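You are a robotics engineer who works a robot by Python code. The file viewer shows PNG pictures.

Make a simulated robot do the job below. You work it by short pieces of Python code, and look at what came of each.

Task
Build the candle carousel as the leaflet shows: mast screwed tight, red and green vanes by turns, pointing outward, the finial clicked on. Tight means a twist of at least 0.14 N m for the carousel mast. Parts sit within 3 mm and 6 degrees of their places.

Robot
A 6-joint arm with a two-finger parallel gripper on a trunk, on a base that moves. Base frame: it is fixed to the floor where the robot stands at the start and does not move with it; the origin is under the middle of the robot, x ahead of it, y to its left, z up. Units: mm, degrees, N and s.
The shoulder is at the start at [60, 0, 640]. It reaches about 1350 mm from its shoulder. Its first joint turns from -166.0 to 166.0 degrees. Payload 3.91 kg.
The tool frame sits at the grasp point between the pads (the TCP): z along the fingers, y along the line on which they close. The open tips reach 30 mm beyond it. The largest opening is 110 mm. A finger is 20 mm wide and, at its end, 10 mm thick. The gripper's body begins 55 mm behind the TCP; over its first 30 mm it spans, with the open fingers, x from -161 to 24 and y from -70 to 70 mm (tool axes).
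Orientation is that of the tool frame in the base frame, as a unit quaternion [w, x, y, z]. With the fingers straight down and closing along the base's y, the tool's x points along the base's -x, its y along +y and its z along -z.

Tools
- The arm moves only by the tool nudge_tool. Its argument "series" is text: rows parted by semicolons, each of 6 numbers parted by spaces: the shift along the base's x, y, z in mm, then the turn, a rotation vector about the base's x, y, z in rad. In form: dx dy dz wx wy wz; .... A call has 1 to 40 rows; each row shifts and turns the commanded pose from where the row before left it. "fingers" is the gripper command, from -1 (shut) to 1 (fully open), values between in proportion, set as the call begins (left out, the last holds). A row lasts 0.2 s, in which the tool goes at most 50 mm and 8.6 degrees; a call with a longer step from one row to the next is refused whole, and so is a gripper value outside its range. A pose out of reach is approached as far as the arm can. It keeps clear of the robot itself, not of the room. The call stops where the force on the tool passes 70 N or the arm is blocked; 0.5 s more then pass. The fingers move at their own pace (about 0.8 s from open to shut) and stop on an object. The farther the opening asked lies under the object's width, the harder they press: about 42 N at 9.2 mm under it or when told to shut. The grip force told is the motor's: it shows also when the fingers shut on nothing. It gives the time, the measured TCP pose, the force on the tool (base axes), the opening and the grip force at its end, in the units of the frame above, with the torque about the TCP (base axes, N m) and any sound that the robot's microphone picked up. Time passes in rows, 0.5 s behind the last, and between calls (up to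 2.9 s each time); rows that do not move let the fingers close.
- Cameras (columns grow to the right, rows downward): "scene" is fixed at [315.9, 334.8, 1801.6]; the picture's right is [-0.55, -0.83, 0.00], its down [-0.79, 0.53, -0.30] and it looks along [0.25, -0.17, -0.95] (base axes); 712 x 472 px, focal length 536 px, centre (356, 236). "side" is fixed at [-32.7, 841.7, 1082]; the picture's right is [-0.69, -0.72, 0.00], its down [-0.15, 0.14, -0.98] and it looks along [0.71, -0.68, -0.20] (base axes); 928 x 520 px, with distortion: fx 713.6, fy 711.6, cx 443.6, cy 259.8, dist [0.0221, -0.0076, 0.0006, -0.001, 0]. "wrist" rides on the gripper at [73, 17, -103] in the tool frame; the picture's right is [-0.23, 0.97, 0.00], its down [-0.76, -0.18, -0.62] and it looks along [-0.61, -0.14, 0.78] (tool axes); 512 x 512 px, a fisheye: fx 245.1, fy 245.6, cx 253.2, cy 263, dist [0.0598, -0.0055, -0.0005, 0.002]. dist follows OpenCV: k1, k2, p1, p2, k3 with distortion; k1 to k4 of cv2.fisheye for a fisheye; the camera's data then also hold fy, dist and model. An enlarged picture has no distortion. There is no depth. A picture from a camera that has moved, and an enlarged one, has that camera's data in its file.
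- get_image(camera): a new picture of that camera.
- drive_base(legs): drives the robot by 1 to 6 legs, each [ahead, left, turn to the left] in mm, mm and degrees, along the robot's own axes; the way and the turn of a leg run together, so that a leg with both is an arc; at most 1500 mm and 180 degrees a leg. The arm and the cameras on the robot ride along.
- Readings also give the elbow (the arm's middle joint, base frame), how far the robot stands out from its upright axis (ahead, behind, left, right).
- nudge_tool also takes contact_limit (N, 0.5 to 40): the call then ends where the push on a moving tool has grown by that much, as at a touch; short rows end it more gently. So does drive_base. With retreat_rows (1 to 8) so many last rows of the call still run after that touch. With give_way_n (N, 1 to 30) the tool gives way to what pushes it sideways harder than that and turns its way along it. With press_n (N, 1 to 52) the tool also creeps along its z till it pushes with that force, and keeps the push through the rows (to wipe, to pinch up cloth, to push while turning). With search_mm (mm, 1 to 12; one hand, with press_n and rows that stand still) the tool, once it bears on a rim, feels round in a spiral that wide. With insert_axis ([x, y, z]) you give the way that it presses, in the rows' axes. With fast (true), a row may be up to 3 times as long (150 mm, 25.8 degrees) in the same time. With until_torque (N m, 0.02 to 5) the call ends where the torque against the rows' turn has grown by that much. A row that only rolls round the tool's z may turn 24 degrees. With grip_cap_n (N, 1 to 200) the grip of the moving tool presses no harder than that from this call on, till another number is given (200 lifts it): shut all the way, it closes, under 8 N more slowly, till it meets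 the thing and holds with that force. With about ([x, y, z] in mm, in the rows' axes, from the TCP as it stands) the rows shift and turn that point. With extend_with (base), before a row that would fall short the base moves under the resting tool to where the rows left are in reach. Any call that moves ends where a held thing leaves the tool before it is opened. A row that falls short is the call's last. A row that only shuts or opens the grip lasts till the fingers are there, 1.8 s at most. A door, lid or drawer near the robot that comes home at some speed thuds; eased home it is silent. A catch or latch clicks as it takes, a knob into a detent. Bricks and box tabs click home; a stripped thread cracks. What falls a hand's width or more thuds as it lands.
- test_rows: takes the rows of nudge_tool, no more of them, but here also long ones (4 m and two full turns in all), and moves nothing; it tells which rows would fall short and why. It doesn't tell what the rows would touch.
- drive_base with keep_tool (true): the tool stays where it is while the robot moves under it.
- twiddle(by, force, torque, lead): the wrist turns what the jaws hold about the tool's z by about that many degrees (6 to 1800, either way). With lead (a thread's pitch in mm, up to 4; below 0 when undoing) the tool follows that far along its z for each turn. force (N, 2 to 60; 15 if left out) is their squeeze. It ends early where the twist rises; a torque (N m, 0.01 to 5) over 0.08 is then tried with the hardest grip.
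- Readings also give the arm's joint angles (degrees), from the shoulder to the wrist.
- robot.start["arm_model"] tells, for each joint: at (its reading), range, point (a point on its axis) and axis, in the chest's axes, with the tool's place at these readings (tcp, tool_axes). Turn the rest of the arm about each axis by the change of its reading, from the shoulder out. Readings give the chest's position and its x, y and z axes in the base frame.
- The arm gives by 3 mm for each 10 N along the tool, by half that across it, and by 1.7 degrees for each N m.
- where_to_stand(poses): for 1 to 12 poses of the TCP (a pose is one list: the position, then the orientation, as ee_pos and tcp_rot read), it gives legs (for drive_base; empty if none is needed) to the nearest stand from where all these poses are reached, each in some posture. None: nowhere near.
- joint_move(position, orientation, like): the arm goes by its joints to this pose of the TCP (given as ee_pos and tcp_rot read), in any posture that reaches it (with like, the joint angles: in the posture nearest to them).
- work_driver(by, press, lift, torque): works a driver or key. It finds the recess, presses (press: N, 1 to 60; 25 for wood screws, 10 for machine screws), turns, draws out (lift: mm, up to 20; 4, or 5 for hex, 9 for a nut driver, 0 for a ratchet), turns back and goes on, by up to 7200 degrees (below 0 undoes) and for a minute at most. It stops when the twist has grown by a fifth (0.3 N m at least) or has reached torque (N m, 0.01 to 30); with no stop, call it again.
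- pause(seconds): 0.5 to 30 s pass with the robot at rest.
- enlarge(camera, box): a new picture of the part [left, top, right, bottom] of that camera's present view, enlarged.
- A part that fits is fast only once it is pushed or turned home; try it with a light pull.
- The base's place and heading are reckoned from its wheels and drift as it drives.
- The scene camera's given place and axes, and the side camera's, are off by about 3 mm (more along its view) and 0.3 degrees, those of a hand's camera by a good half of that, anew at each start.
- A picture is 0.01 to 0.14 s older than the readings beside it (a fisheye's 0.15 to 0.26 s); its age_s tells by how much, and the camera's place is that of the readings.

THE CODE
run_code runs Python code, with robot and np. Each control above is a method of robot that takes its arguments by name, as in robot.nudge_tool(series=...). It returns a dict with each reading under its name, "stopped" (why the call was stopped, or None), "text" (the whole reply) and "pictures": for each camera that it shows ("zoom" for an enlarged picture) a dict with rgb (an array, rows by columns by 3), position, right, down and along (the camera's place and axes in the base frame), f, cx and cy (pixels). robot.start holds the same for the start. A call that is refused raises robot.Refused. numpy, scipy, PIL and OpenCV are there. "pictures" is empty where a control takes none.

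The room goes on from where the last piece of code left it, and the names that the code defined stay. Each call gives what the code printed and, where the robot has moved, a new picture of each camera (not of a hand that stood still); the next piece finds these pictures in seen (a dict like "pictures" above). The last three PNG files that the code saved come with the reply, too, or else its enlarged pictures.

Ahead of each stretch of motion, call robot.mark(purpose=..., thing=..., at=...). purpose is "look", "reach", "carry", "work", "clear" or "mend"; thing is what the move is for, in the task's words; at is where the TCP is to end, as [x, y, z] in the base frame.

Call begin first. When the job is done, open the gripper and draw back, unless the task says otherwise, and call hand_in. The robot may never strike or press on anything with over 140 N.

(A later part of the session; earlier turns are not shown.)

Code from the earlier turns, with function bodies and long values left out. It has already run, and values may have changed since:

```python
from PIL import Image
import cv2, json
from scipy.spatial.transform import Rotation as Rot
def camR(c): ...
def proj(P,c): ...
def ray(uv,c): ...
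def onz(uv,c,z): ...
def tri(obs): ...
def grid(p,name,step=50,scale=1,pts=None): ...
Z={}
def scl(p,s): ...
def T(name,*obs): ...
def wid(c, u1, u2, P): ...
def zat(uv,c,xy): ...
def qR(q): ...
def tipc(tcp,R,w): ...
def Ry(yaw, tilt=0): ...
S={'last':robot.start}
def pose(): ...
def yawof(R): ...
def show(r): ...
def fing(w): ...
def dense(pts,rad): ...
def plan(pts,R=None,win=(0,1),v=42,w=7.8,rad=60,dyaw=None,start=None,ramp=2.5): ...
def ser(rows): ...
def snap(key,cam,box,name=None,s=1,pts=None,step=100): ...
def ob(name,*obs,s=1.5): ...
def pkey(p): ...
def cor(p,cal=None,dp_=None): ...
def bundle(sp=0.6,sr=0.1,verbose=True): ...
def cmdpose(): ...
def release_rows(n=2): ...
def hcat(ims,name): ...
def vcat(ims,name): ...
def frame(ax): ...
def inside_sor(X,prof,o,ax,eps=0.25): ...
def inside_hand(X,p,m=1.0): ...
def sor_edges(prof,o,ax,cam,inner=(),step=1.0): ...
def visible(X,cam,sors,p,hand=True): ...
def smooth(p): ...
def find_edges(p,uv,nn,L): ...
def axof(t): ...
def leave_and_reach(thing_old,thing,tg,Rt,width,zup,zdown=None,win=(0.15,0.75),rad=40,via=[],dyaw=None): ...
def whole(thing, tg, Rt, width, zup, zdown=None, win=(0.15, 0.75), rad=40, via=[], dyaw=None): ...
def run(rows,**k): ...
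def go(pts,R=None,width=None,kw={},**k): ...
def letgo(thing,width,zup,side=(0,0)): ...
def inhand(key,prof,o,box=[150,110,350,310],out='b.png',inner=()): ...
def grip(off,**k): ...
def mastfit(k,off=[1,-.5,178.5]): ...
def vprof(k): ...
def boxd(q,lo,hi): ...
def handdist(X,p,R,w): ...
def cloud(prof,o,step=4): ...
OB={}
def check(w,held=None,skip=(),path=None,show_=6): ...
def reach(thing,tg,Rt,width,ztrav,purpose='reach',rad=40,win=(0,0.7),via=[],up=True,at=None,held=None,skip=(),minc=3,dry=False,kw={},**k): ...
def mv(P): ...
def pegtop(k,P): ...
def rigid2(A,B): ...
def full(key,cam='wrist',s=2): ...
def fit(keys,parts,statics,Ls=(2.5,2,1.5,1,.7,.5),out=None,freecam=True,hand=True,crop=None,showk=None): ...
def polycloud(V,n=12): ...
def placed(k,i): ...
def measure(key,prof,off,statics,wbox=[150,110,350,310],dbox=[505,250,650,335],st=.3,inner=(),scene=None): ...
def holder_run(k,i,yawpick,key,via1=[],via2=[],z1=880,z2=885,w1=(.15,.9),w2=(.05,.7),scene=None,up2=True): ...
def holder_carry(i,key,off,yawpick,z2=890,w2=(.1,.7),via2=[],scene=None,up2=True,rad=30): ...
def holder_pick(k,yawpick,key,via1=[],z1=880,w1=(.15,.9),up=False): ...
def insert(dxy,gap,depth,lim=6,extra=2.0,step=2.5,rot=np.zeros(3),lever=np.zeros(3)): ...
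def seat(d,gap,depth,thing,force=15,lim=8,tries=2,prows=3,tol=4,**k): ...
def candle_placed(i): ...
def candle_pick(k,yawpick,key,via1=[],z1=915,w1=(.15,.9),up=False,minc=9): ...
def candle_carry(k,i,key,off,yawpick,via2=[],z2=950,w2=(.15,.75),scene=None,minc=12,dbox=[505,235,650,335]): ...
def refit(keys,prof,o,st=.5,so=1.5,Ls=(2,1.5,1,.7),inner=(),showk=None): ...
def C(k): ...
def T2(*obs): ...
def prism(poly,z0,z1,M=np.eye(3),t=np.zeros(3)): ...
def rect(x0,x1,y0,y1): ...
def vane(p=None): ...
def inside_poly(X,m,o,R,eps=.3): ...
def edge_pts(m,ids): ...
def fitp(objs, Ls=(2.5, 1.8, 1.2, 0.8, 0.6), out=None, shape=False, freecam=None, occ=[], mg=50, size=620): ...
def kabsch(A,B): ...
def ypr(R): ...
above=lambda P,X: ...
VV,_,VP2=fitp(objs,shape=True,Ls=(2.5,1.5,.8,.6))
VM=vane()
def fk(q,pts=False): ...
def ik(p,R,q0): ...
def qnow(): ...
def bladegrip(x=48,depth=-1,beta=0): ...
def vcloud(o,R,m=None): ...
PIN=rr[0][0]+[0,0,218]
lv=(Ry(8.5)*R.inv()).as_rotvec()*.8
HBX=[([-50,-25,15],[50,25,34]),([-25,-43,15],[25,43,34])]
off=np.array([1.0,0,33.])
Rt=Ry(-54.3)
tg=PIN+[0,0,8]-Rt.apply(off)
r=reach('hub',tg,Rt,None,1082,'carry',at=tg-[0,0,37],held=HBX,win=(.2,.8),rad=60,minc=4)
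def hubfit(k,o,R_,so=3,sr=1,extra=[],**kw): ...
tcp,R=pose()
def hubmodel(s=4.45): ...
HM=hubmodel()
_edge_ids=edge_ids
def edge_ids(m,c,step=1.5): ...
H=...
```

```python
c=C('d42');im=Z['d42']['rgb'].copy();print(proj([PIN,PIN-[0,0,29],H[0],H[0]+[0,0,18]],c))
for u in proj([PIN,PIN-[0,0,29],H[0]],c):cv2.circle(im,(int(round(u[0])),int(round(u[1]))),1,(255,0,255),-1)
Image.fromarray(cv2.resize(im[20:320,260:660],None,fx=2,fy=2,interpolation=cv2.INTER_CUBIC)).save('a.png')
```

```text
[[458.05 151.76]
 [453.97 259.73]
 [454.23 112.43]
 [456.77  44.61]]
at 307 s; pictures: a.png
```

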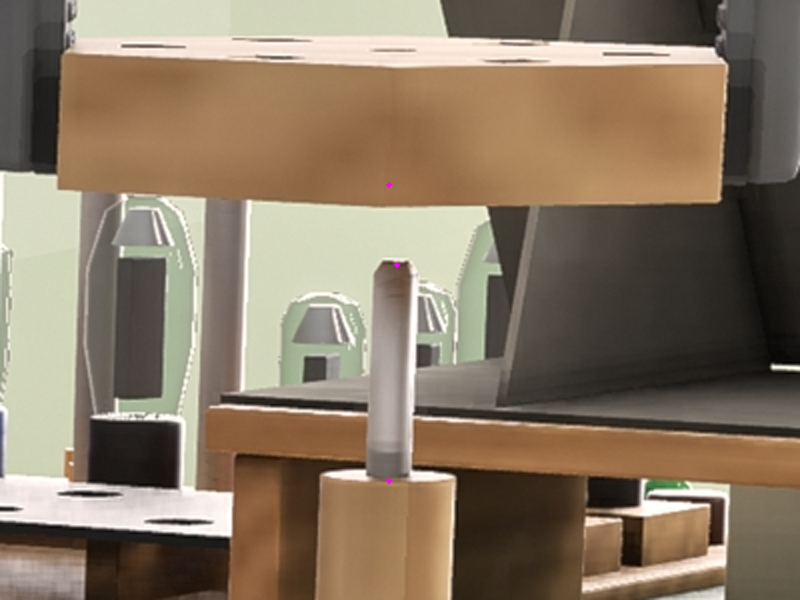

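```python
ok=seat([-1.3,-0.35],10,29,'hub',force=12,lim=5,tol=4,step=3.5);print(ok)
tcp,R=pose();H=hubfit('43',tcp+R.apply([0,0,31.5]),Rot.from_euler('z',yawof(R)+30,degrees=True),so=2,sr=.3);print(PIN-H[0])
```

```text
t 310.0 pos [626.5, -78.2, 1012.0] yaw -54.5 z-axis [-0.001, -0.002, -1.0] F [-0.3, -0.3, 0.9] T [0.0, 0.01, 0.0] w 85.2 gf 41.8 stop stopped in row 13: the force on the tool changed by as much as was asked; the commanded pose now lies on the row's line, as far along as the tool got
    joints allow a turn about the tool's z of: [120.0, -210.0] | stopped in row 13: the force on the tool changed by as much as was asked; the commanded pose now lies on the row's line, as far along as the tool got
sank 38.799999999999955 of 39
t 310.9 pos [626.4, -78.1, 1011.9] yaw -54.5 z-axis [0.001, -0.003, -1.0] F [0.0, -0.6, 10.9] T [-0.05, 0.07, 0.0] w 85.2 gf 42.1 stop None
    mean force: [0.8, -1.09, 8.55] | joints allow a turn about the tool's z of: [120.0, -210.0]
sank 38.89999999999998
True
hub [625.97 -76.44 980.59] [-24.5  -0.3   0.1]
[ 0.41 -0.07 28.41]
at 311 s; pictures: scene, wrist, side, a.png
```

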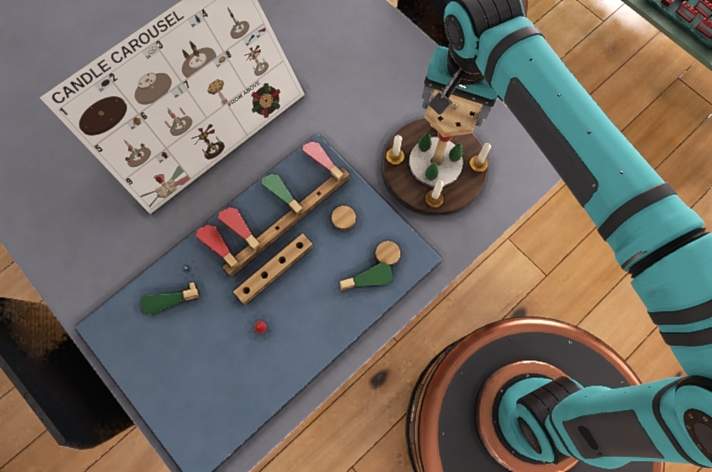

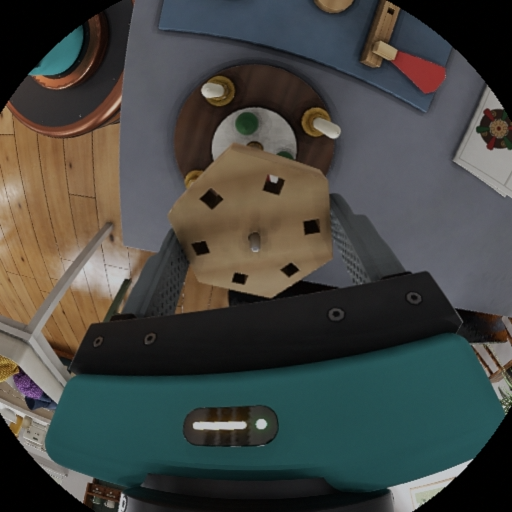

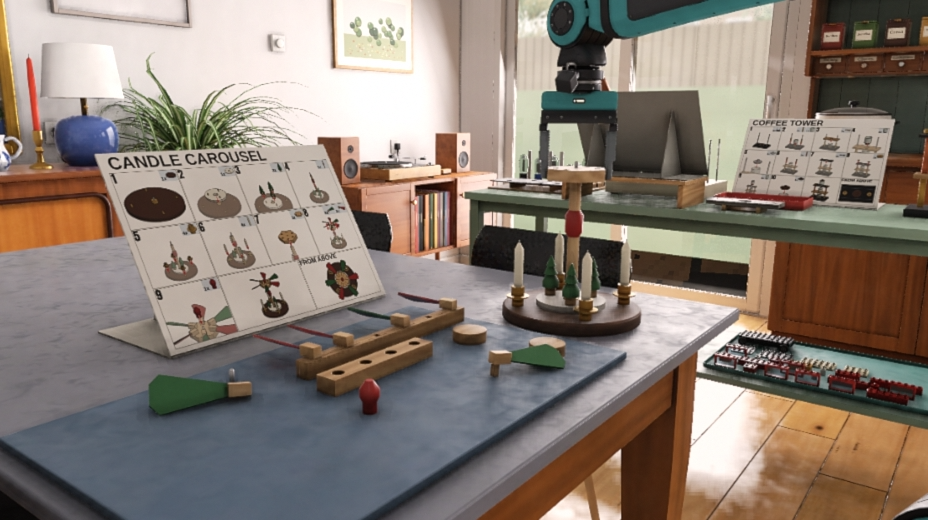

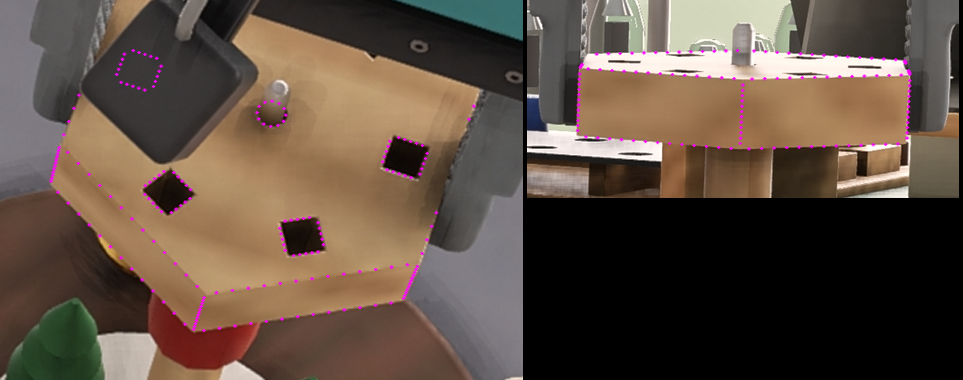

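```python
def hubcloud(H): return H[0]+H[1].apply(np.vstack([polycloud(HM['solids'][0]['V'][:6]),polycloud(HM['solids'][0]['V'][6:]),polycloud(HM['solids'][0]['V'][6:]-[0,0,9])]))
OB['hub']=hubcloud(H)
gx,gy=np.meshgrid(np.arange(640,860,5.),np.arange(440,720,5.));OB['mat']=np.c_[gx.ravel(),gy.ravel(),np.full(gx.size,770.)]
a,b,c_=np.array([867.8,479.3,763.6]),np.array([927.6,66.4,759.7]),np.array([1011.3,500.5,1023.8])
OB['leaflet']=np.array([a+s*(b-a)+t*(c_-a) for s in np.linspace(0,1,30) for t in np.linspace(0,1,20)])
def jpath(path=None,q=None):
    Pi,Ri=path or S['plan'];q=qnow() if q is None else q;Q=[]
    for i in range(len(Pi)):
        q,e=ik(Pi[i],Ri[i],q);Q.append(q)
    Q=np.array(Q);print('joints min',Q.min(0).round(),'max',Q.max(0).round(),'step',np.abs(np.diff(Q,axis=0)).max(0).round(1),'end',Q[-1].round());return Q
r=letgo('hub',100,1056)
gp,G=bladegrip(48,-1);o,R=VV[0];pk=(o+R.apply(gp),R*G);zt=pk[1].apply([0,0,1]);pre=pk[0]-32*zt
check(14,None,('v1',),path=([pre,pk[0]],[pk[1],pk[1]]))
rows=plan([[640,60,1056],pre-110*zt,pre],pk[1],start=(S['cmd'].copy(),pose()[1]),rad=70,win=(.1,.85),dyaw=127)
check(60,None,('v1',));jpath();print(robot.test_rows(series=ser(rows))['text'])
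```

```text
t 312.2 pos [626.8, -79.5, 1055.2] yaw -54.5 z-axis [0.001, -0.003, -1.0] F [-0.1, 0.5, 0.2] T [-0.02, 0.03, 0.03] w 99.7 gf 0.2 stop None
    joints allow a turn about the tool's z of: [120.0, -210.0]
    meas-cmd [ 0.4 -1.4 -0.8]
clearance: mat/finger 4@0, pin/finger 34@0, mat/body 34@0, mat/housing 43@0, pin/carriage 47@0, pin/body 48@0 rows 1
clearance: mat/finger 11@23, mast/finger 22@1, hub/finger 27@0, pin/finger 31@23, leaflet/housing 46@19, mat/body 58@23 rows 24
joints min [-30.  -2.  64.  -0.  76. -48.] max [  8.  36.  95.  34. 107.  54.] step [4.2 4.5 5.2 3.1 5.  7.4] end [-30.  34.  74.  34.  99. -48.]
every row is in reach
at 312 s; pictures: scene, wrist, side
```

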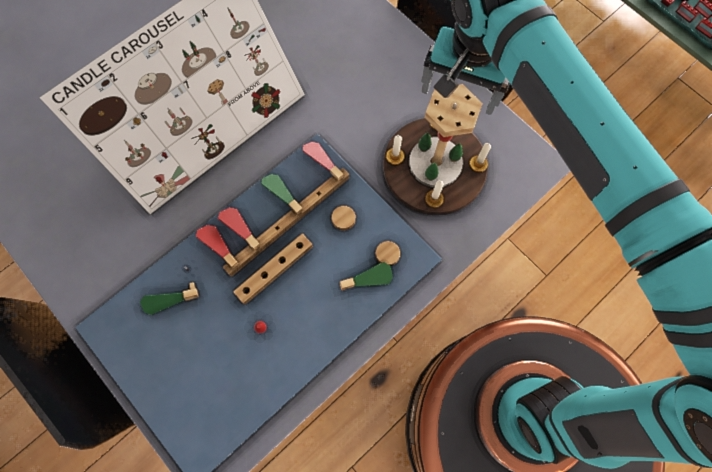

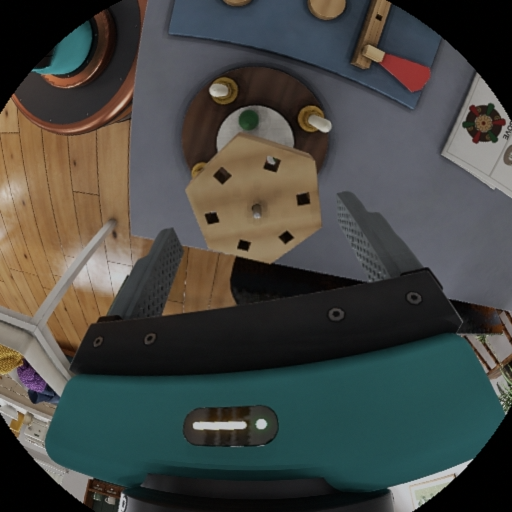

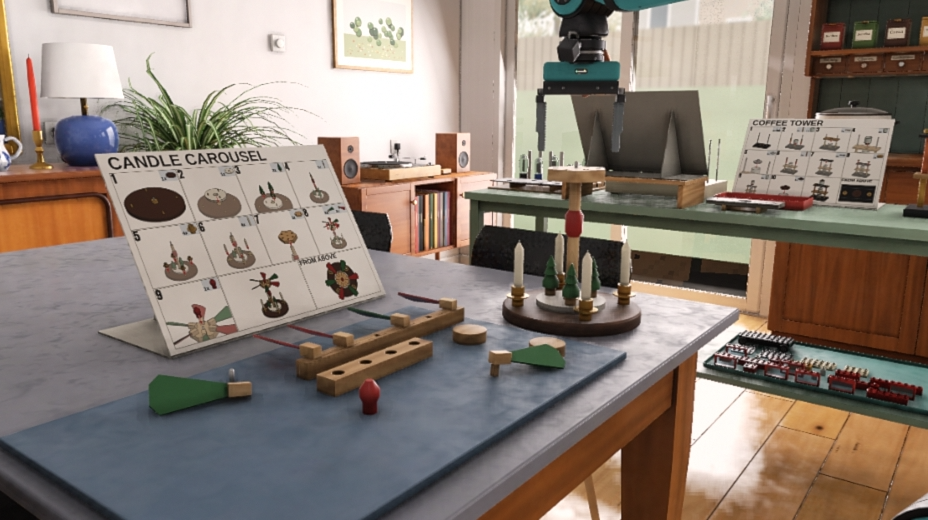

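```python
rows=plan([[635,50,1056],pre-85*zt,pre],pk[1],start=(S['cmd'].copy(),pose()[1]),rad=60,win=(.1,.85),dyaw=127)
assert check(14,None,('v1',))>8
robot.mark(purpose='reach',thing='green vane',at=pk[0].tolist())
r=run(rows,fingers=fing(14))
snap('w44','wrist',[160,90,360,290],None,2);snap('d44','side',[135,325,290,425],None,1)
(Vw,),dpc,_=fitp([dict(m=VM,o=VV[0][0],R=VV[0][1],keys=['w44'],so=0,sr=0)],freecam=(2,.4),out='a.png',Ls=(4,3,2,1.2,.8),size=900);print(dpc)
tcp,R=pose();Rt_=Rot.from_rotvec(np.radians(dpc[3:]))*R;print('to go (tool)',Rt_.inv().apply(pk[0]-tcp-dpc[:3]),np.degrees((Rt_.inv()*pk[1]).as_rotvec()))
im=Z['d44']['rgb'].copy()
for u in proj(tipc(tcp+dpc[:3],Rt_,14),C('d44')):cv2.circle(im,(int(u[0]),int(u[1])),2,(255,0,255),-1)
Image.fromarray(im).save('b.png')
```

```text
clearance: mast/finger 17@1, mat/finger 27@23, hub/finger 27@1, pin/finger 37@23, leaflet/housing 54@19, mat/body 58@23 rows 24
t 318.0 pos [714.9, 508.2, 831.5] yaw 78.1 z-axis [-0.614, 0.277, -0.739] F [0.5, -0.9, 0.1] T [-0.01, 0.03, 0.0] w 13.8 gf 0.0 stop None
    joints allow a turn about the tool's z of: [220.0, -120.0]
    meas-cmd [-0.7  -0.67  0.08]
[-1.56  2.03  0.19  0.21 -0.04  0.18]
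to go (tool) [ 0.7  -1.98 30.43] [-0.11  0.09  0.16]
at 318 s; pictures: scene, wrist, side, a.png, b.png
```

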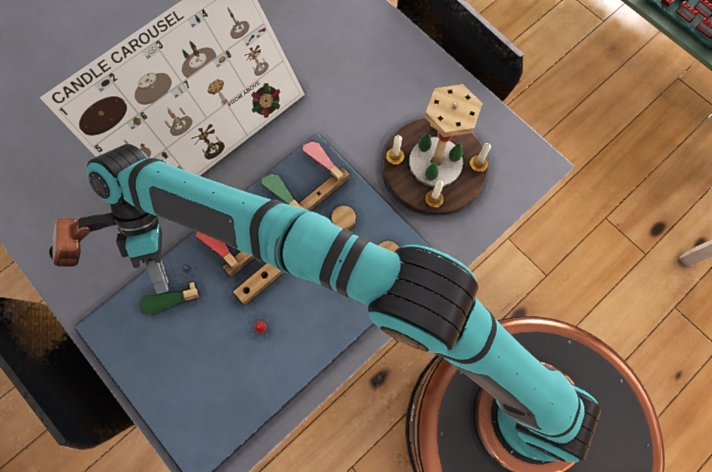

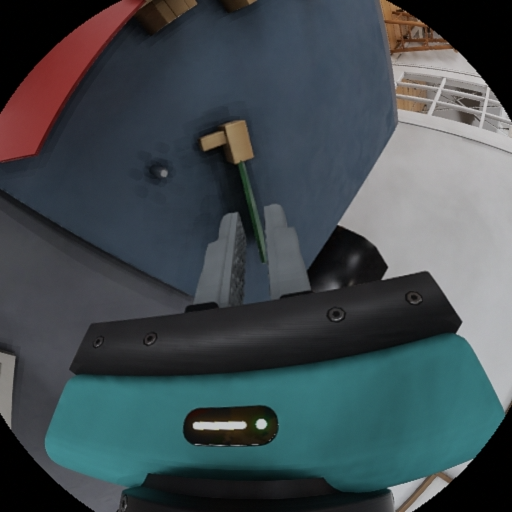

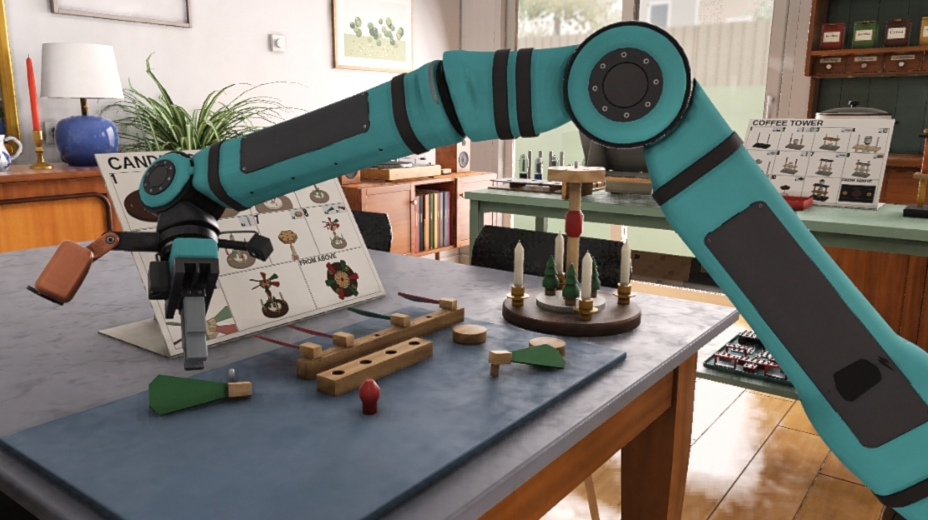

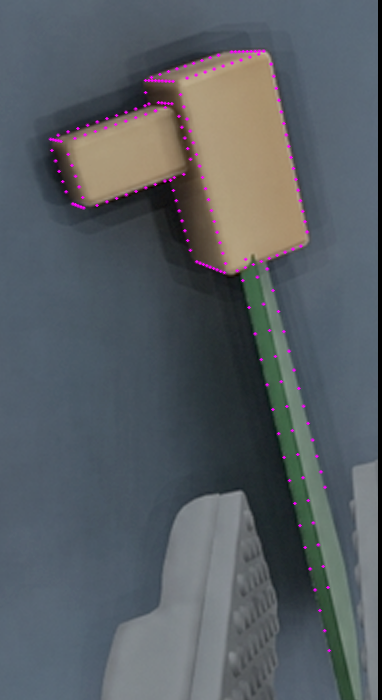

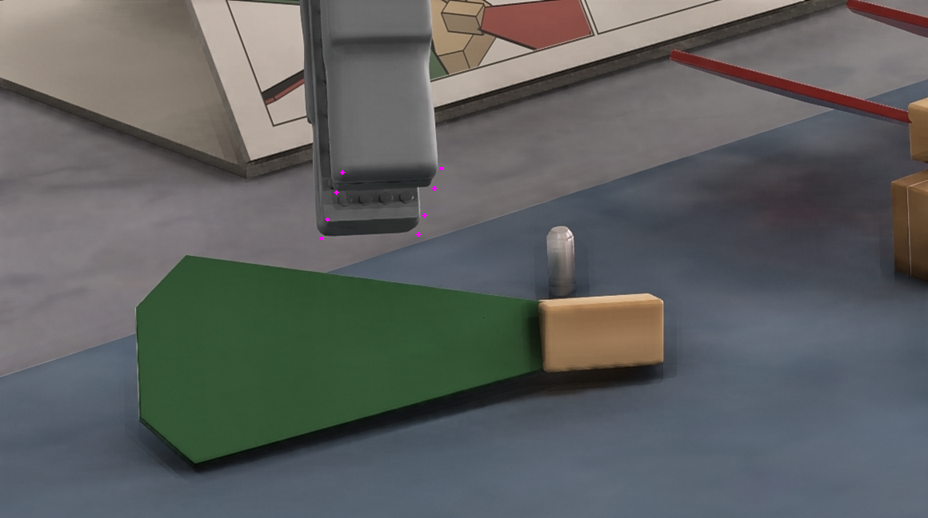

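```python
d=R.apply([1.0,-1.5,31.0])
r=run([np.r_[R.apply([1.0,-1.5,5]),0,0,0]]+[np.r_[R.apply([0,0,5.2]),0,0,0]]*5,contact_limit=4)
if not r['stopped']: r=run([np.zeros(6)],fingers=-1)
snap('w45','wrist',[160,90,360,290],None,2);snap('d45','side',[135,335,290,435],None,1);snap('s45','scene',[120,250,230,330],None,1.5)
(Vw,),dpc,_=fitp([dict(m=VM,o=VV[0][0],R=VV[0][1],keys=['w45','d45','s45'],so=1.5,sr=1.5)],freecam=(1.5,.3),out='a.png',Ls=(3,2,1.2,.8),size=650);print(dpc,Vw[0],ypr(Vw[1]))
tcp,R=pose();Rt_=Rot.from_rotvec(np.radians(dpc[3:]))*R
IH=(Rt_.inv().apply(Vw[0]-tcp-dpc[:3]),Rt_.inv()*Vw[1]);print(IH[0],G.inv().apply(-gp),np.degrees((IH[1]*G).as_rotvec()))
```

```text
t 319.8 pos [696.9, 517.7, 807.5] yaw 78.2 z-axis [-0.614, 0.275, -0.74] F [0.3, -0.1, -0.3] T [0.02, -0.02, -0.01] w 13.8 gf 0.1 stop None
    joints allow a turn about the tool's z of: [220.0, -120.0]
    meas-cmd [-0.18  1.69  0.1 ]
t 320.4 pos [697.4, 517.8, 807.8] yaw 78.1 z-axis [-0.615, 0.275, -0.739] F [-0.2, 0.0, -0.4] T [0.04, -0.01, 0.02] w 1.4 gf 41.6 stop None
    mean force: [-0.04, -0.18, -0.19] | joints allow a turn about the tool's z of: [220.0, -120.0]
    meas-cmd [0.39 1.12 0.4 ]
[ 0.28  0.58  0.88  0.01 -0.02  0.07] [668.9  478.89 778.65] [ 73.   -6.3 -75. ]
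[49.2  -4.95 29.07] [48.   -5.96 27.91] [-0.47  0.08 -0.31]
at 320 s; pictures: scene, wrist, side, a.png
```

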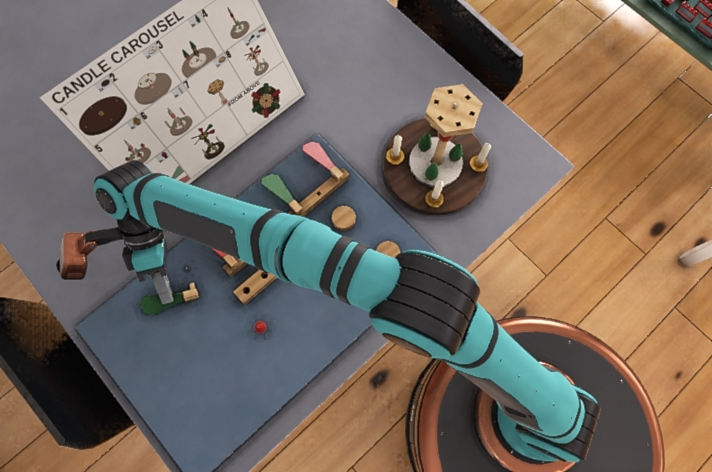

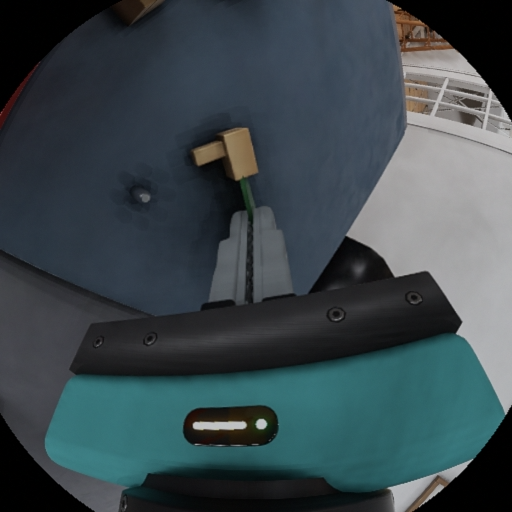

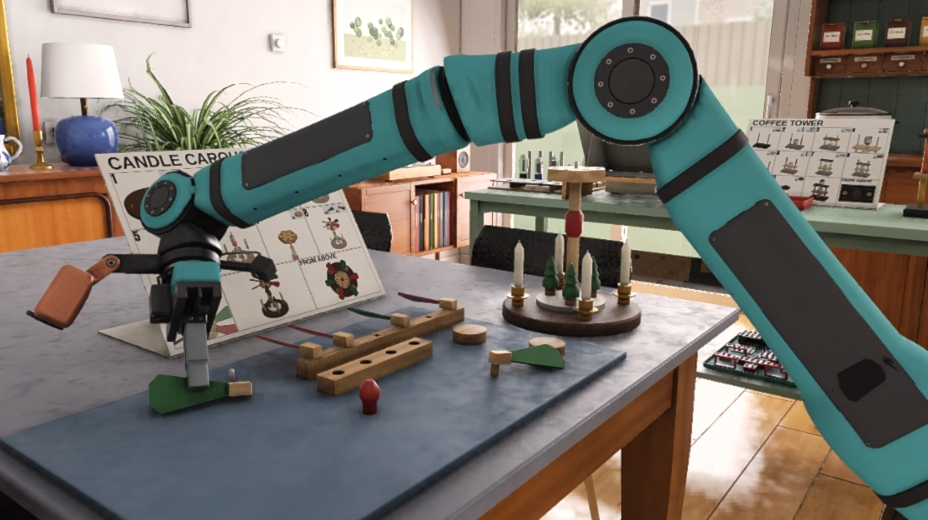

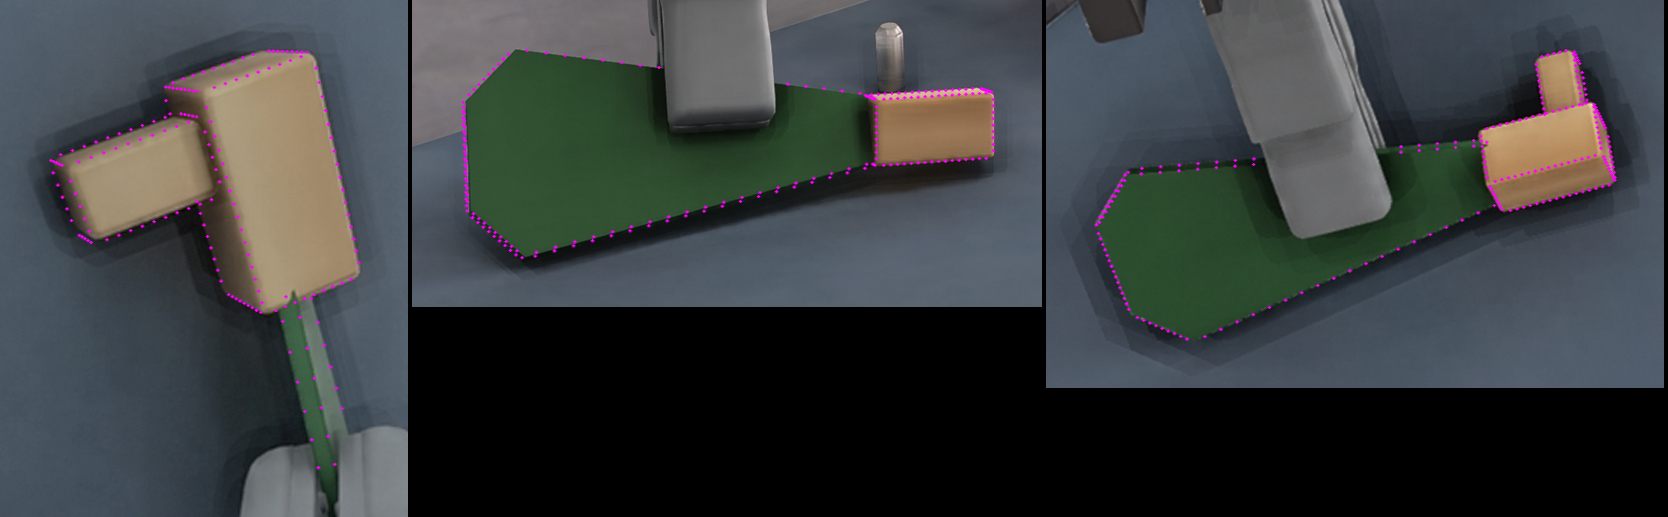

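```python
H=hubfit('46',H[0],H[1],so=1,sr=.6);OB['hub']=hubcloud(H)
gx,gy=np.meshgrid(np.arange(400,900,20.),np.arange(-300,720,20.));OB['table']=np.c_[gx.ravel(),gy.ravel(),np.full(gx.size,770.)]
def holepose(H,ang):
    k=round((ang-ypr(H[1])[0])/60);Rk=H[1]*Rot.from_euler('z',60*k,degrees=True);return H[0]+Rk.apply([32,0,18]),Rk
def tcp_for(o,Rv_,IH):
    Rt=Rv_*IH[1].inv();return o-Rt.apply(IH[0]),Rt
def jplan(Qw,pend,v=42,w=7.6,ramp=3):
    Qw=[np.array(q) for q in Qw];D=dense(Qw,14);s=np.r_[0,np.cumsum(np.linalg.norm(np.diff(D,axis=0),axis=1))];u=np.linspace(0,1,400)
    D=np.array([np.interp(u*s[-1],s,D[:,k]) for k in range(6)]).T;F=[fk(q) for q in D];P=np.array([f[0] for f in F]);Rs=Rot.concatenate([f[1] for f in F])
    p0,Ra=S['cmd'],pose()[1];P=P+np.outer(1-u,p0-P[0])+np.outer(u,pend[0]-P[-1])
    Rs=Rot.from_rotvec(np.outer(1-u,(Ra*Rs[0].inv()).as_rotvec())+np.outer(u,(pend[1]*Rs[-1].inv()).as_rotvec()))*Rs
    da=np.degrees((Rs[1:]*Rs[:-1].inv()).magnitude());dl=np.linalg.norm(np.diff(P,axis=0),axis=1);dq=np.abs(np.diff(D,axis=0)).max(1)
    m=np.r_[0,np.cumsum(np.max([dl/v,da/w,dq/9],0))];M=m[-1];n=int(np.ceil(M+ramp*.8))
    while True:
        k=np.arange(n)+.5;sp=np.minimum(1,np.minimum(k,n-k)/ramp);sp=sp/sp.sum()*M
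        if sp.max()<=1.02:break
        n+=1
    from scipy.spatial.transform import Slerp
    ui=np.clip(np.interp(np.r_[0,np.cumsum(sp)],m,u),0,1);Pi=np.array([np.interp(ui,u,P[:,k]) for k in range(3)]).T;Ri=Slerp(u,Rs)(ui);S['plan']=(Pi,Ri)
    return np.c_[np.diff(Pi,axis=0),(Ri[1:]*Ri[:-1].inv()).as_rotvec()]
ho,hR=holepose(H,-144.5);hR=Rot.from_euler('z',ypr(hR)[0],degrees=True);print(ho,ypr(hR))
hov=tcp_for(ho+[0,0,16+11],hR,IH);seatp=tcp_for(ho,hR,IH);print(hov[0])
tcp,R=pose();q0=qnow();q1=ik(tcp+[-5,0,85],R,q0)[0]
q3=ik(*hov,[-7,-9,142,-129,90,-130])[0];q2=ik(hov[0]+[-15,15,40],hov[1],q3)[0];print(q1,q2,q3)
rows=jplan([q0,q1,q2,q3],hov)
vc=IH[0]+IH[1].apply(np.vstack([s['V'] for s in VM['solids']]));VB=[(vc.min(0),vc.max(0))];print(VB)
del OB['v1']
check(2,VB,(),show_=10);print(np.c_[S['plan'][0],S['plan'][1].apply([0,0,1])][::2].round(1));print(robot.test_rows(series=ser(rows))['text'])
check(2,None,(),path=([hov[0],seatp[0]],[hov[1],seatp[1]]))
```

```text
hub [626.23 -76.69 980.61] [-24.4  -0.1   0.1]
[600.17 -95.34 998.52] [-144.4    0.     0. ]
[ 543.82 -101.13 1016.49]
[-31.38  31.06  72.36  34.5  101.66 -44.16] [  -9.96  -15.62  138.8  -126.32   85.74 -138.99] [  -7.34  -11.64  140.51 -128.2    87.49 -133.17]
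[(array([-48.95, -21.21,   9.6 ]), array([56.08, 10.34, 54.86]))]
clearance: hub/held -16@18, mast/held -16@18, mat/held -15@0, table/held -10@0, hub/finger -7@20, r1/held -5@7, mast/finger -5@18, r0/held -3@6, rack/held 6@8, mat/finger 7@0 rows 28
[[ 697.2  517.1  807.4   -0.6    0.3   -0.7]
 [ 697.4  519.   835.7   -0.6    0.3   -0.7]
 [ 695.4  464.6  873.4   -0.6    0.1   -0.8]
 [ 693.   379.9  865.5   -0.5   -0.    -0.9]
 [ 687.8  295.   866.6   -0.4   -0.3   -0.9]
 [ 679.3  210.9  876.8   -0.3   -0.5   -0.8]
 [ 667.4  130.4  896.    -0.2   -0.7   -0.7]
 [ 652.8   61.   921.3   -0.    -0.8   -0.6]
 [ 636.     4.5  949.9    0.1   -0.9   -0.4]
 [ 617.5  -38.5  979.1    0.2   -1.    -0.2]
 [ 597.5  -68.1 1006.2    0.3   -1.    -0. ]
 [ 576.   -85.2 1029.3    0.3   -0.9    0.1]
 [ 553.2  -90.7 1046.5    0.4   -0.8    0.3]
 [ 536.5  -91.8 1042.1    0.5   -0.7    0.4]
 [ 543.8 -101.1 1016.5    0.5   -0.7    0.5]]
every row is in reach
clearance: hub/finger 28@0, C3/body 32@0, hub/carriage 42@0, hub/body 43@0, C3/flange 52@0, hub/camera 56@0 rows 1
at 320 s; pictures: scene, wrist, side, a.png
```

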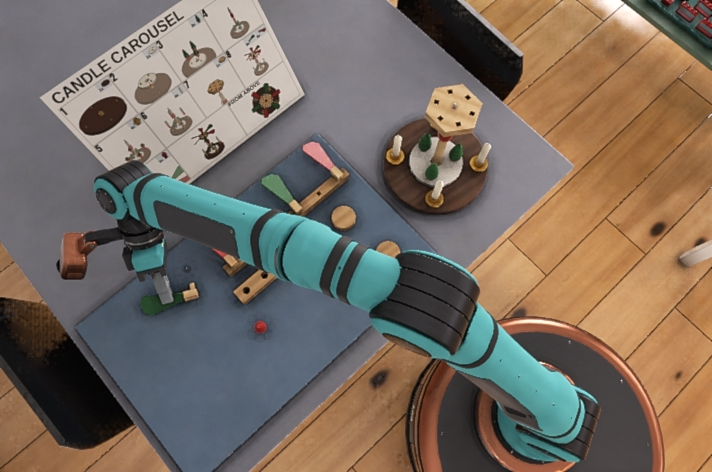

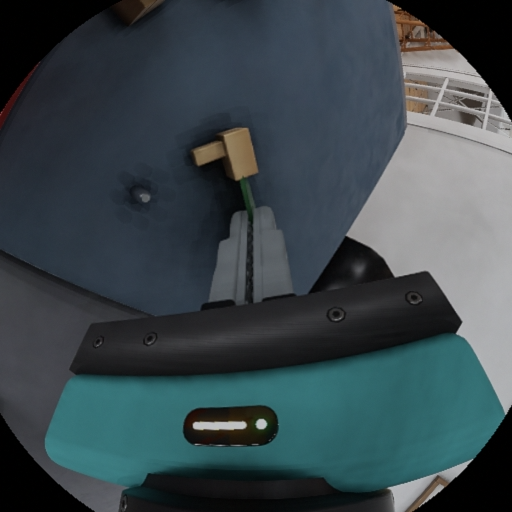

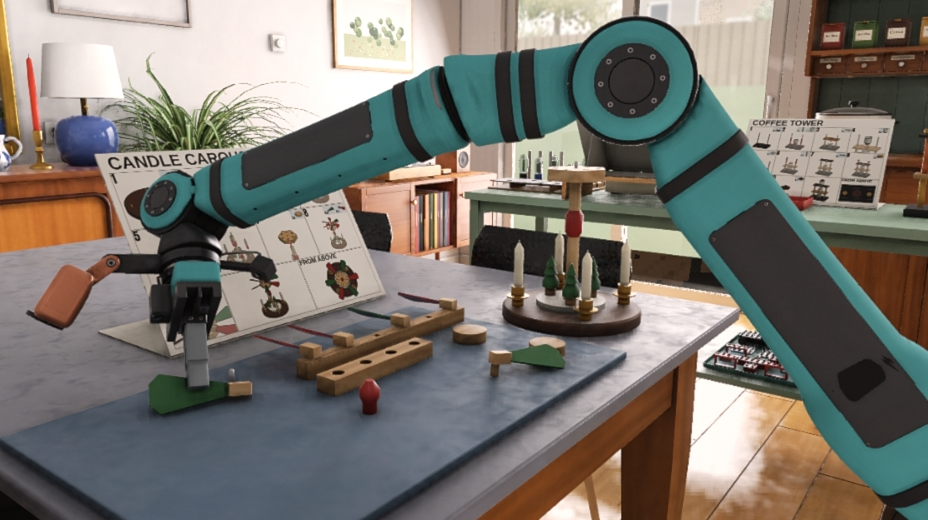

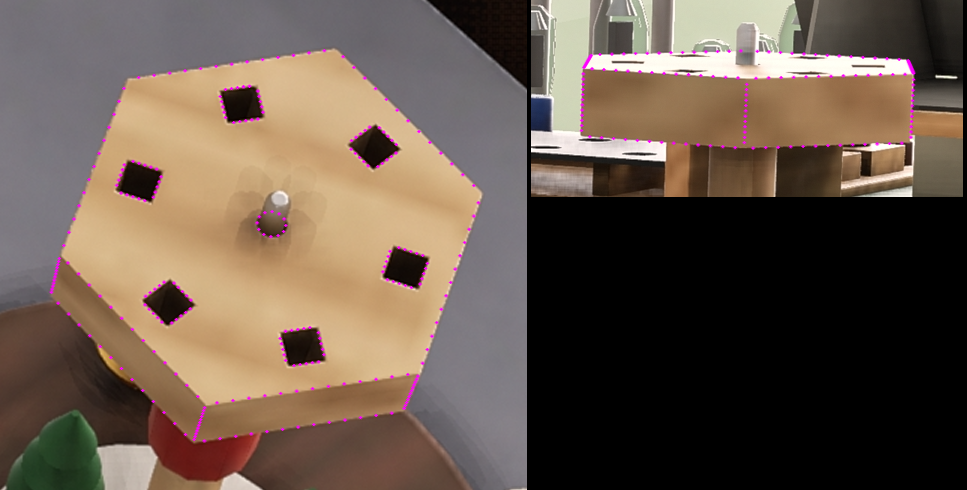

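```python
from scipy.spatial import cKDTree
def checkheld(IH,skip=(),path=None,first=1):
    Pi,Ri=path or S['plan'];pts=vcloud(*IH);best={};Tr={n:cKDTree(X) for n,X in OB.items() if n not in skip}
    for i in range(first,len(Pi)-1):
        for t in (0,.25,.5,.75,1):
            p=Pi[i]+t*(Pi[i+1]-Pi[i]);R=Rot.from_rotvec(t*(Ri[i+1]*Ri[i].inv()).as_rotvec())*Ri[i];X=p+R.apply(pts)
            for n,tr in Tr.items():
                m=tr.query(X)[0].min()
                if m<best.get(n,(1e9,))[0]:best[n]=(m,i)
    L=sorted(best.items(),key=lambda kv:kv[1][0]);print('held:',', '.join('%s %.0f@%d'%(k,v[0],v[1]) for k,v in L[:6]));return L[0][1][0]
qa=q1+.45*(q2-q1);qa=ik([615,230,975],fk(qa)[1],qa)[0]
qb=q1+.82*(q2-q1);qb=ik([535,-10,1060],fk(qb)[1],qb)[0]
q2=ik(hov[0]+[-4,4,40],hov[1],q3)[0];print(qa,qb,q2)
rows=jplan([q0,q1,qa,qb,q2,q3],hov)
m1=check(2,None,('mat','table'),show_=8);m2=checkheld(IH,('mat','table'));print(np.c_[S['plan'][0],S['plan'][1].apply([0,0,1])][::2].round(1));print(robot.test_rows(series=ser(rows))['text']);_=jpath()
```

```text
[-32.97  10.17  95.01 -33.4  106.47 -82.25] [ -24.24  -10.73  126.07  -92.82   97.44 -126.99] [  -8.03  -14.62  138.03 -127.48   84.58 -137.83]
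clearance: hub/finger 28@27, hub/body 33@25, pin/finger 37@0, hub/carriage 42@27, C3/body 45@27, pin/carriage 49@0, pin/body 49@0, r0/body 53@0 rows 28
held: hub 11@27, mast 26@27, pin 28@1, r0 48@4, crack 54@6, rack 61@4
[[ 697.2  517.1  807.4   -0.6    0.3   -0.7]
 [ 697.4  519.   834.8   -0.6    0.3   -0.7]
 [ 681.7  482.9  883.9   -0.6    0.1   -0.8]
 [ 663.1  421.   891.7   -0.5   -0.1   -0.9]
 [ 647.2  357.4  907.9   -0.4   -0.3   -0.9]
 [ 632.7  295.1  933.    -0.3   -0.5   -0.8]
 [ 619.2  232.8  963.6   -0.1   -0.7   -0.7]
 [ 606.9  161.3  987.5   -0.    -0.8   -0.6]
 [ 591.5   97.  1008.9    0.1   -0.9   -0.4]
 [ 572.5   46.2 1029.9    0.2   -1.    -0.2]
 [ 551.     8.  1048.4    0.3   -1.    -0. ]
 [ 540.6  -30.3 1060.7    0.3   -0.9    0.2]
 [ 542.3  -70.  1063.4    0.4   -0.8    0.3]
 [ 542.   -96.8 1043.5    0.5   -0.7    0.4]
 [ 543.8 -101.1 1016.5    0.5   -0.7    0.5]]
every row is in reach
joints min [ -33.  -14.   74. -128.   86. -136.] max [ -7.  33. 141.  34. 106. -46.] step [3.4 2.5 3.6 7.4 2.8 5.2] end [  -7.  -12.  141. -128.   87. -133.]
at 320 s; pictures: scene, wrist, side
```

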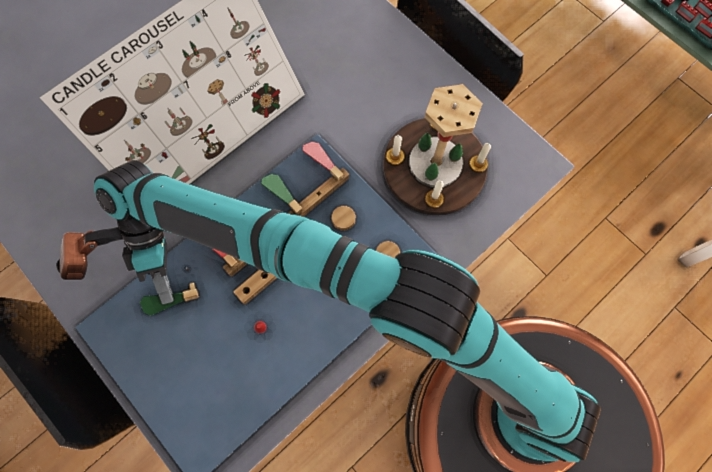

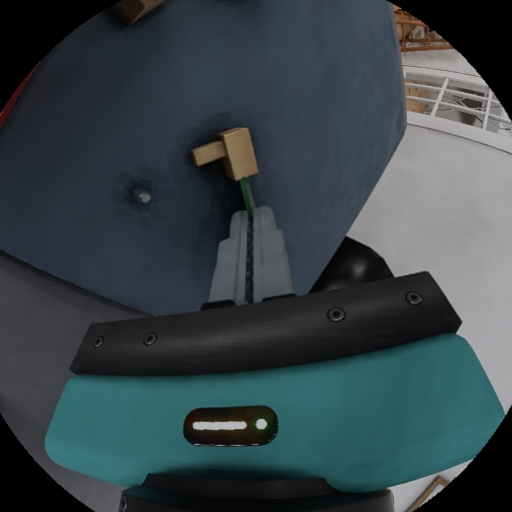

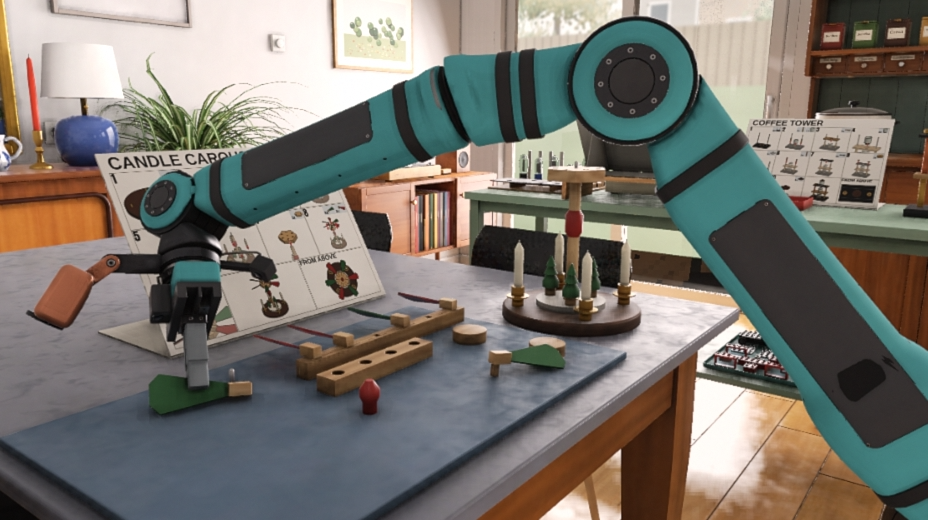

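```python
robot.mark(purpose='carry',thing='green vane',at=seatp[0].tolist())
r=run(rows)
PV=[]
def vanefit(k,IH,wbox=None,sbox=[395,45,535,165],dbox=[505,125,680,225],wrist=True,so=2.5,sr=1.2,Ls=(3,2,1.2,.8,.6),o=None):
    global H
    if o is None:
        snap('s'+k,'scene',sbox,None,1.5);snap('d'+k,'side',dbox,None,1)
        if wbox: snap('w'+k,'wrist',wbox,None,2)
    keys=['s'+k,'d'+k]+(['w'+k] if wbox else [])
    tcp,R=pose()
    (V,Hn),dpc,_=fitp([dict(m=VM,o=tcp+R.apply(IH[0]) if o is None else o,R=R*IH[1],keys=keys,so=so,sr=sr),dict(m=HM,o=H[0],R=H[1],keys=keys,so=.7,sr=np.array([.5,.5,2]))],freecam=(1.5,.3),out='a.png',Ls=Ls,size=700,occ=[(VM,)+v for v in PV],mg=20)
    H=Hn;print('cam',dpc,'vane',V[0],ypr(V[1]),'hub',H[0],ypr(H[1]))
    ho,hR=holepose(H,ypr(V[1])[0]);tip=V[0]+V[1].apply([0,0,-16]);rv=(hR*V[1].inv()).as_rotvec()
    print('tip to hole',ho-tip,'turn',np.degrees(rv));return V,ho,tip,rv
V,ho,tip,rv=vanefit('47',IH,wbox=[130,40,330,240])
```

```text
t 327.2 pos [544.5, -99.6, 1015.6] yaw 35.7 z-axis [0.516, -0.724, 0.458] F [0.7, -1.1, -0.3] T [-0.01, 0.04, 0.02] w 1.4 gf 42.3 stop None
    joints allow a turn about the tool's z of: [300.0, -30.0]
    meas-cmd [ 0.68  1.53 -0.89]
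cam [ 0.34 -0.32 -0.34  0.01  0.02 -0.06] vane [ 600.56  -94.09 1023.7 ] [-144.6    0.2    0.5] hub [626.29 -76.67 980.65] [-24.4  -0.2   0.1]
tip to hole [-0.49 -1.1  -9.14] turn [0.36 0.26 0.12]
at 327 s; pictures: scene, wrist, side, a.png
```

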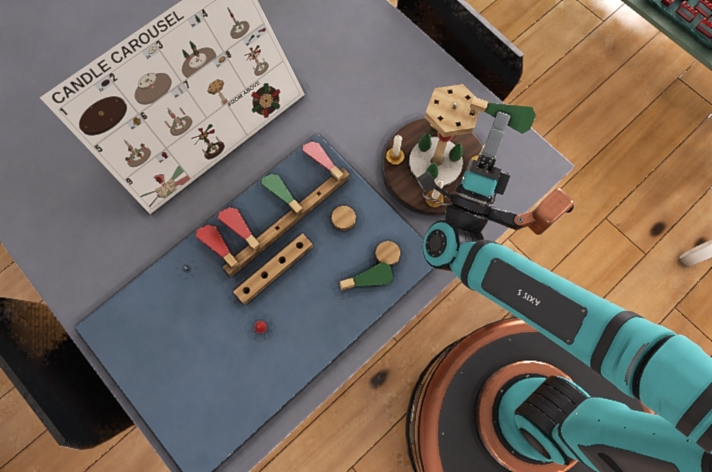

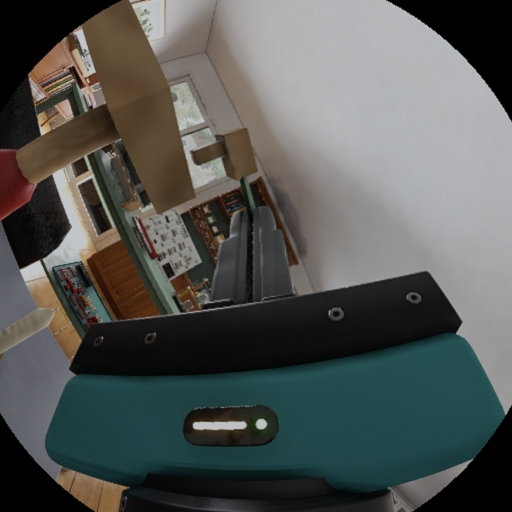

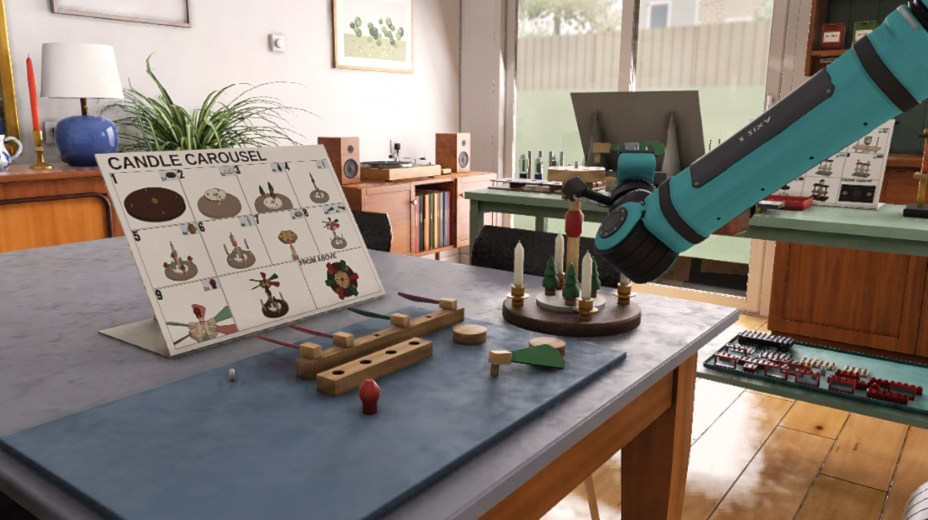

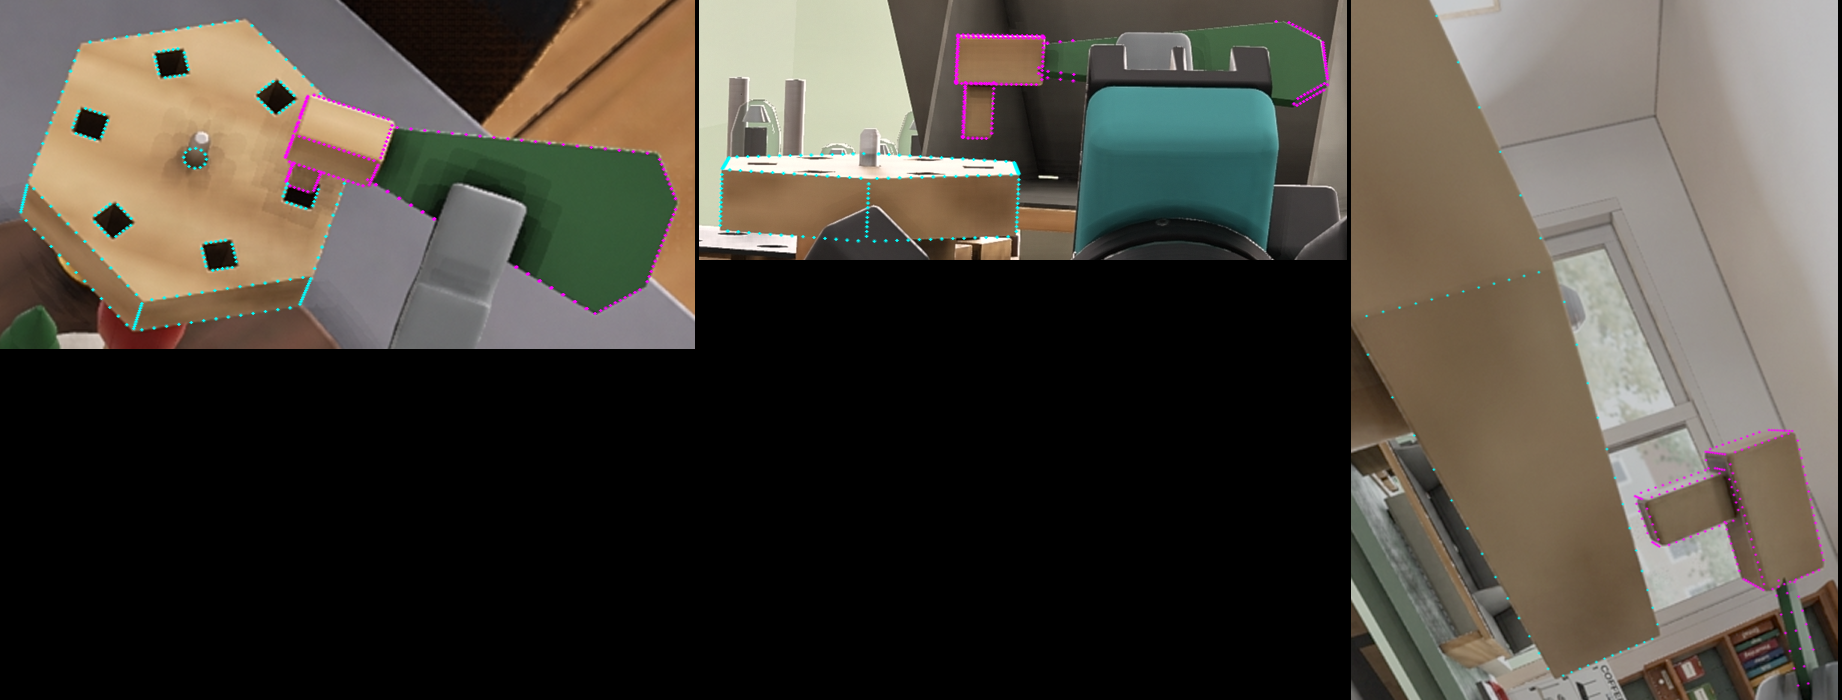

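```python
r=run([[-.45,-1.05,-3,0,0,0],[0,0,-3.2,0,0,0]])
V,ho,tip,rv=vanefit('48',IH,wbox=None,Ls=(2,1.2,.8,.6))
```

```text
t 327.9 pos [545.5, -100.8, 1009.7] yaw 35.7 z-axis [0.514, -0.725, 0.458] F [0.5, 0.6, -0.1] T [0.02, 0.03, -0.03] w 1.4 gf 42.2 stop None
    joints allow a turn about the tool's z of: [300.0, -40.0]
    meas-cmd [ 1.86  0.77 -0.59]
cam [0. 0. 0. 0. 0. 0.] vane [ 600.18  -95.25 1017.76] [-144.5    0.2    0.4] hub [626.33 -76.71 980.65] [-24.4  -0.1   0.1]
tip to hole [-0.03 -0.02 -3.18] turn [0.21 0.2  0.1 ]
at 328 s; pictures: scene, wrist, side, a.png
```

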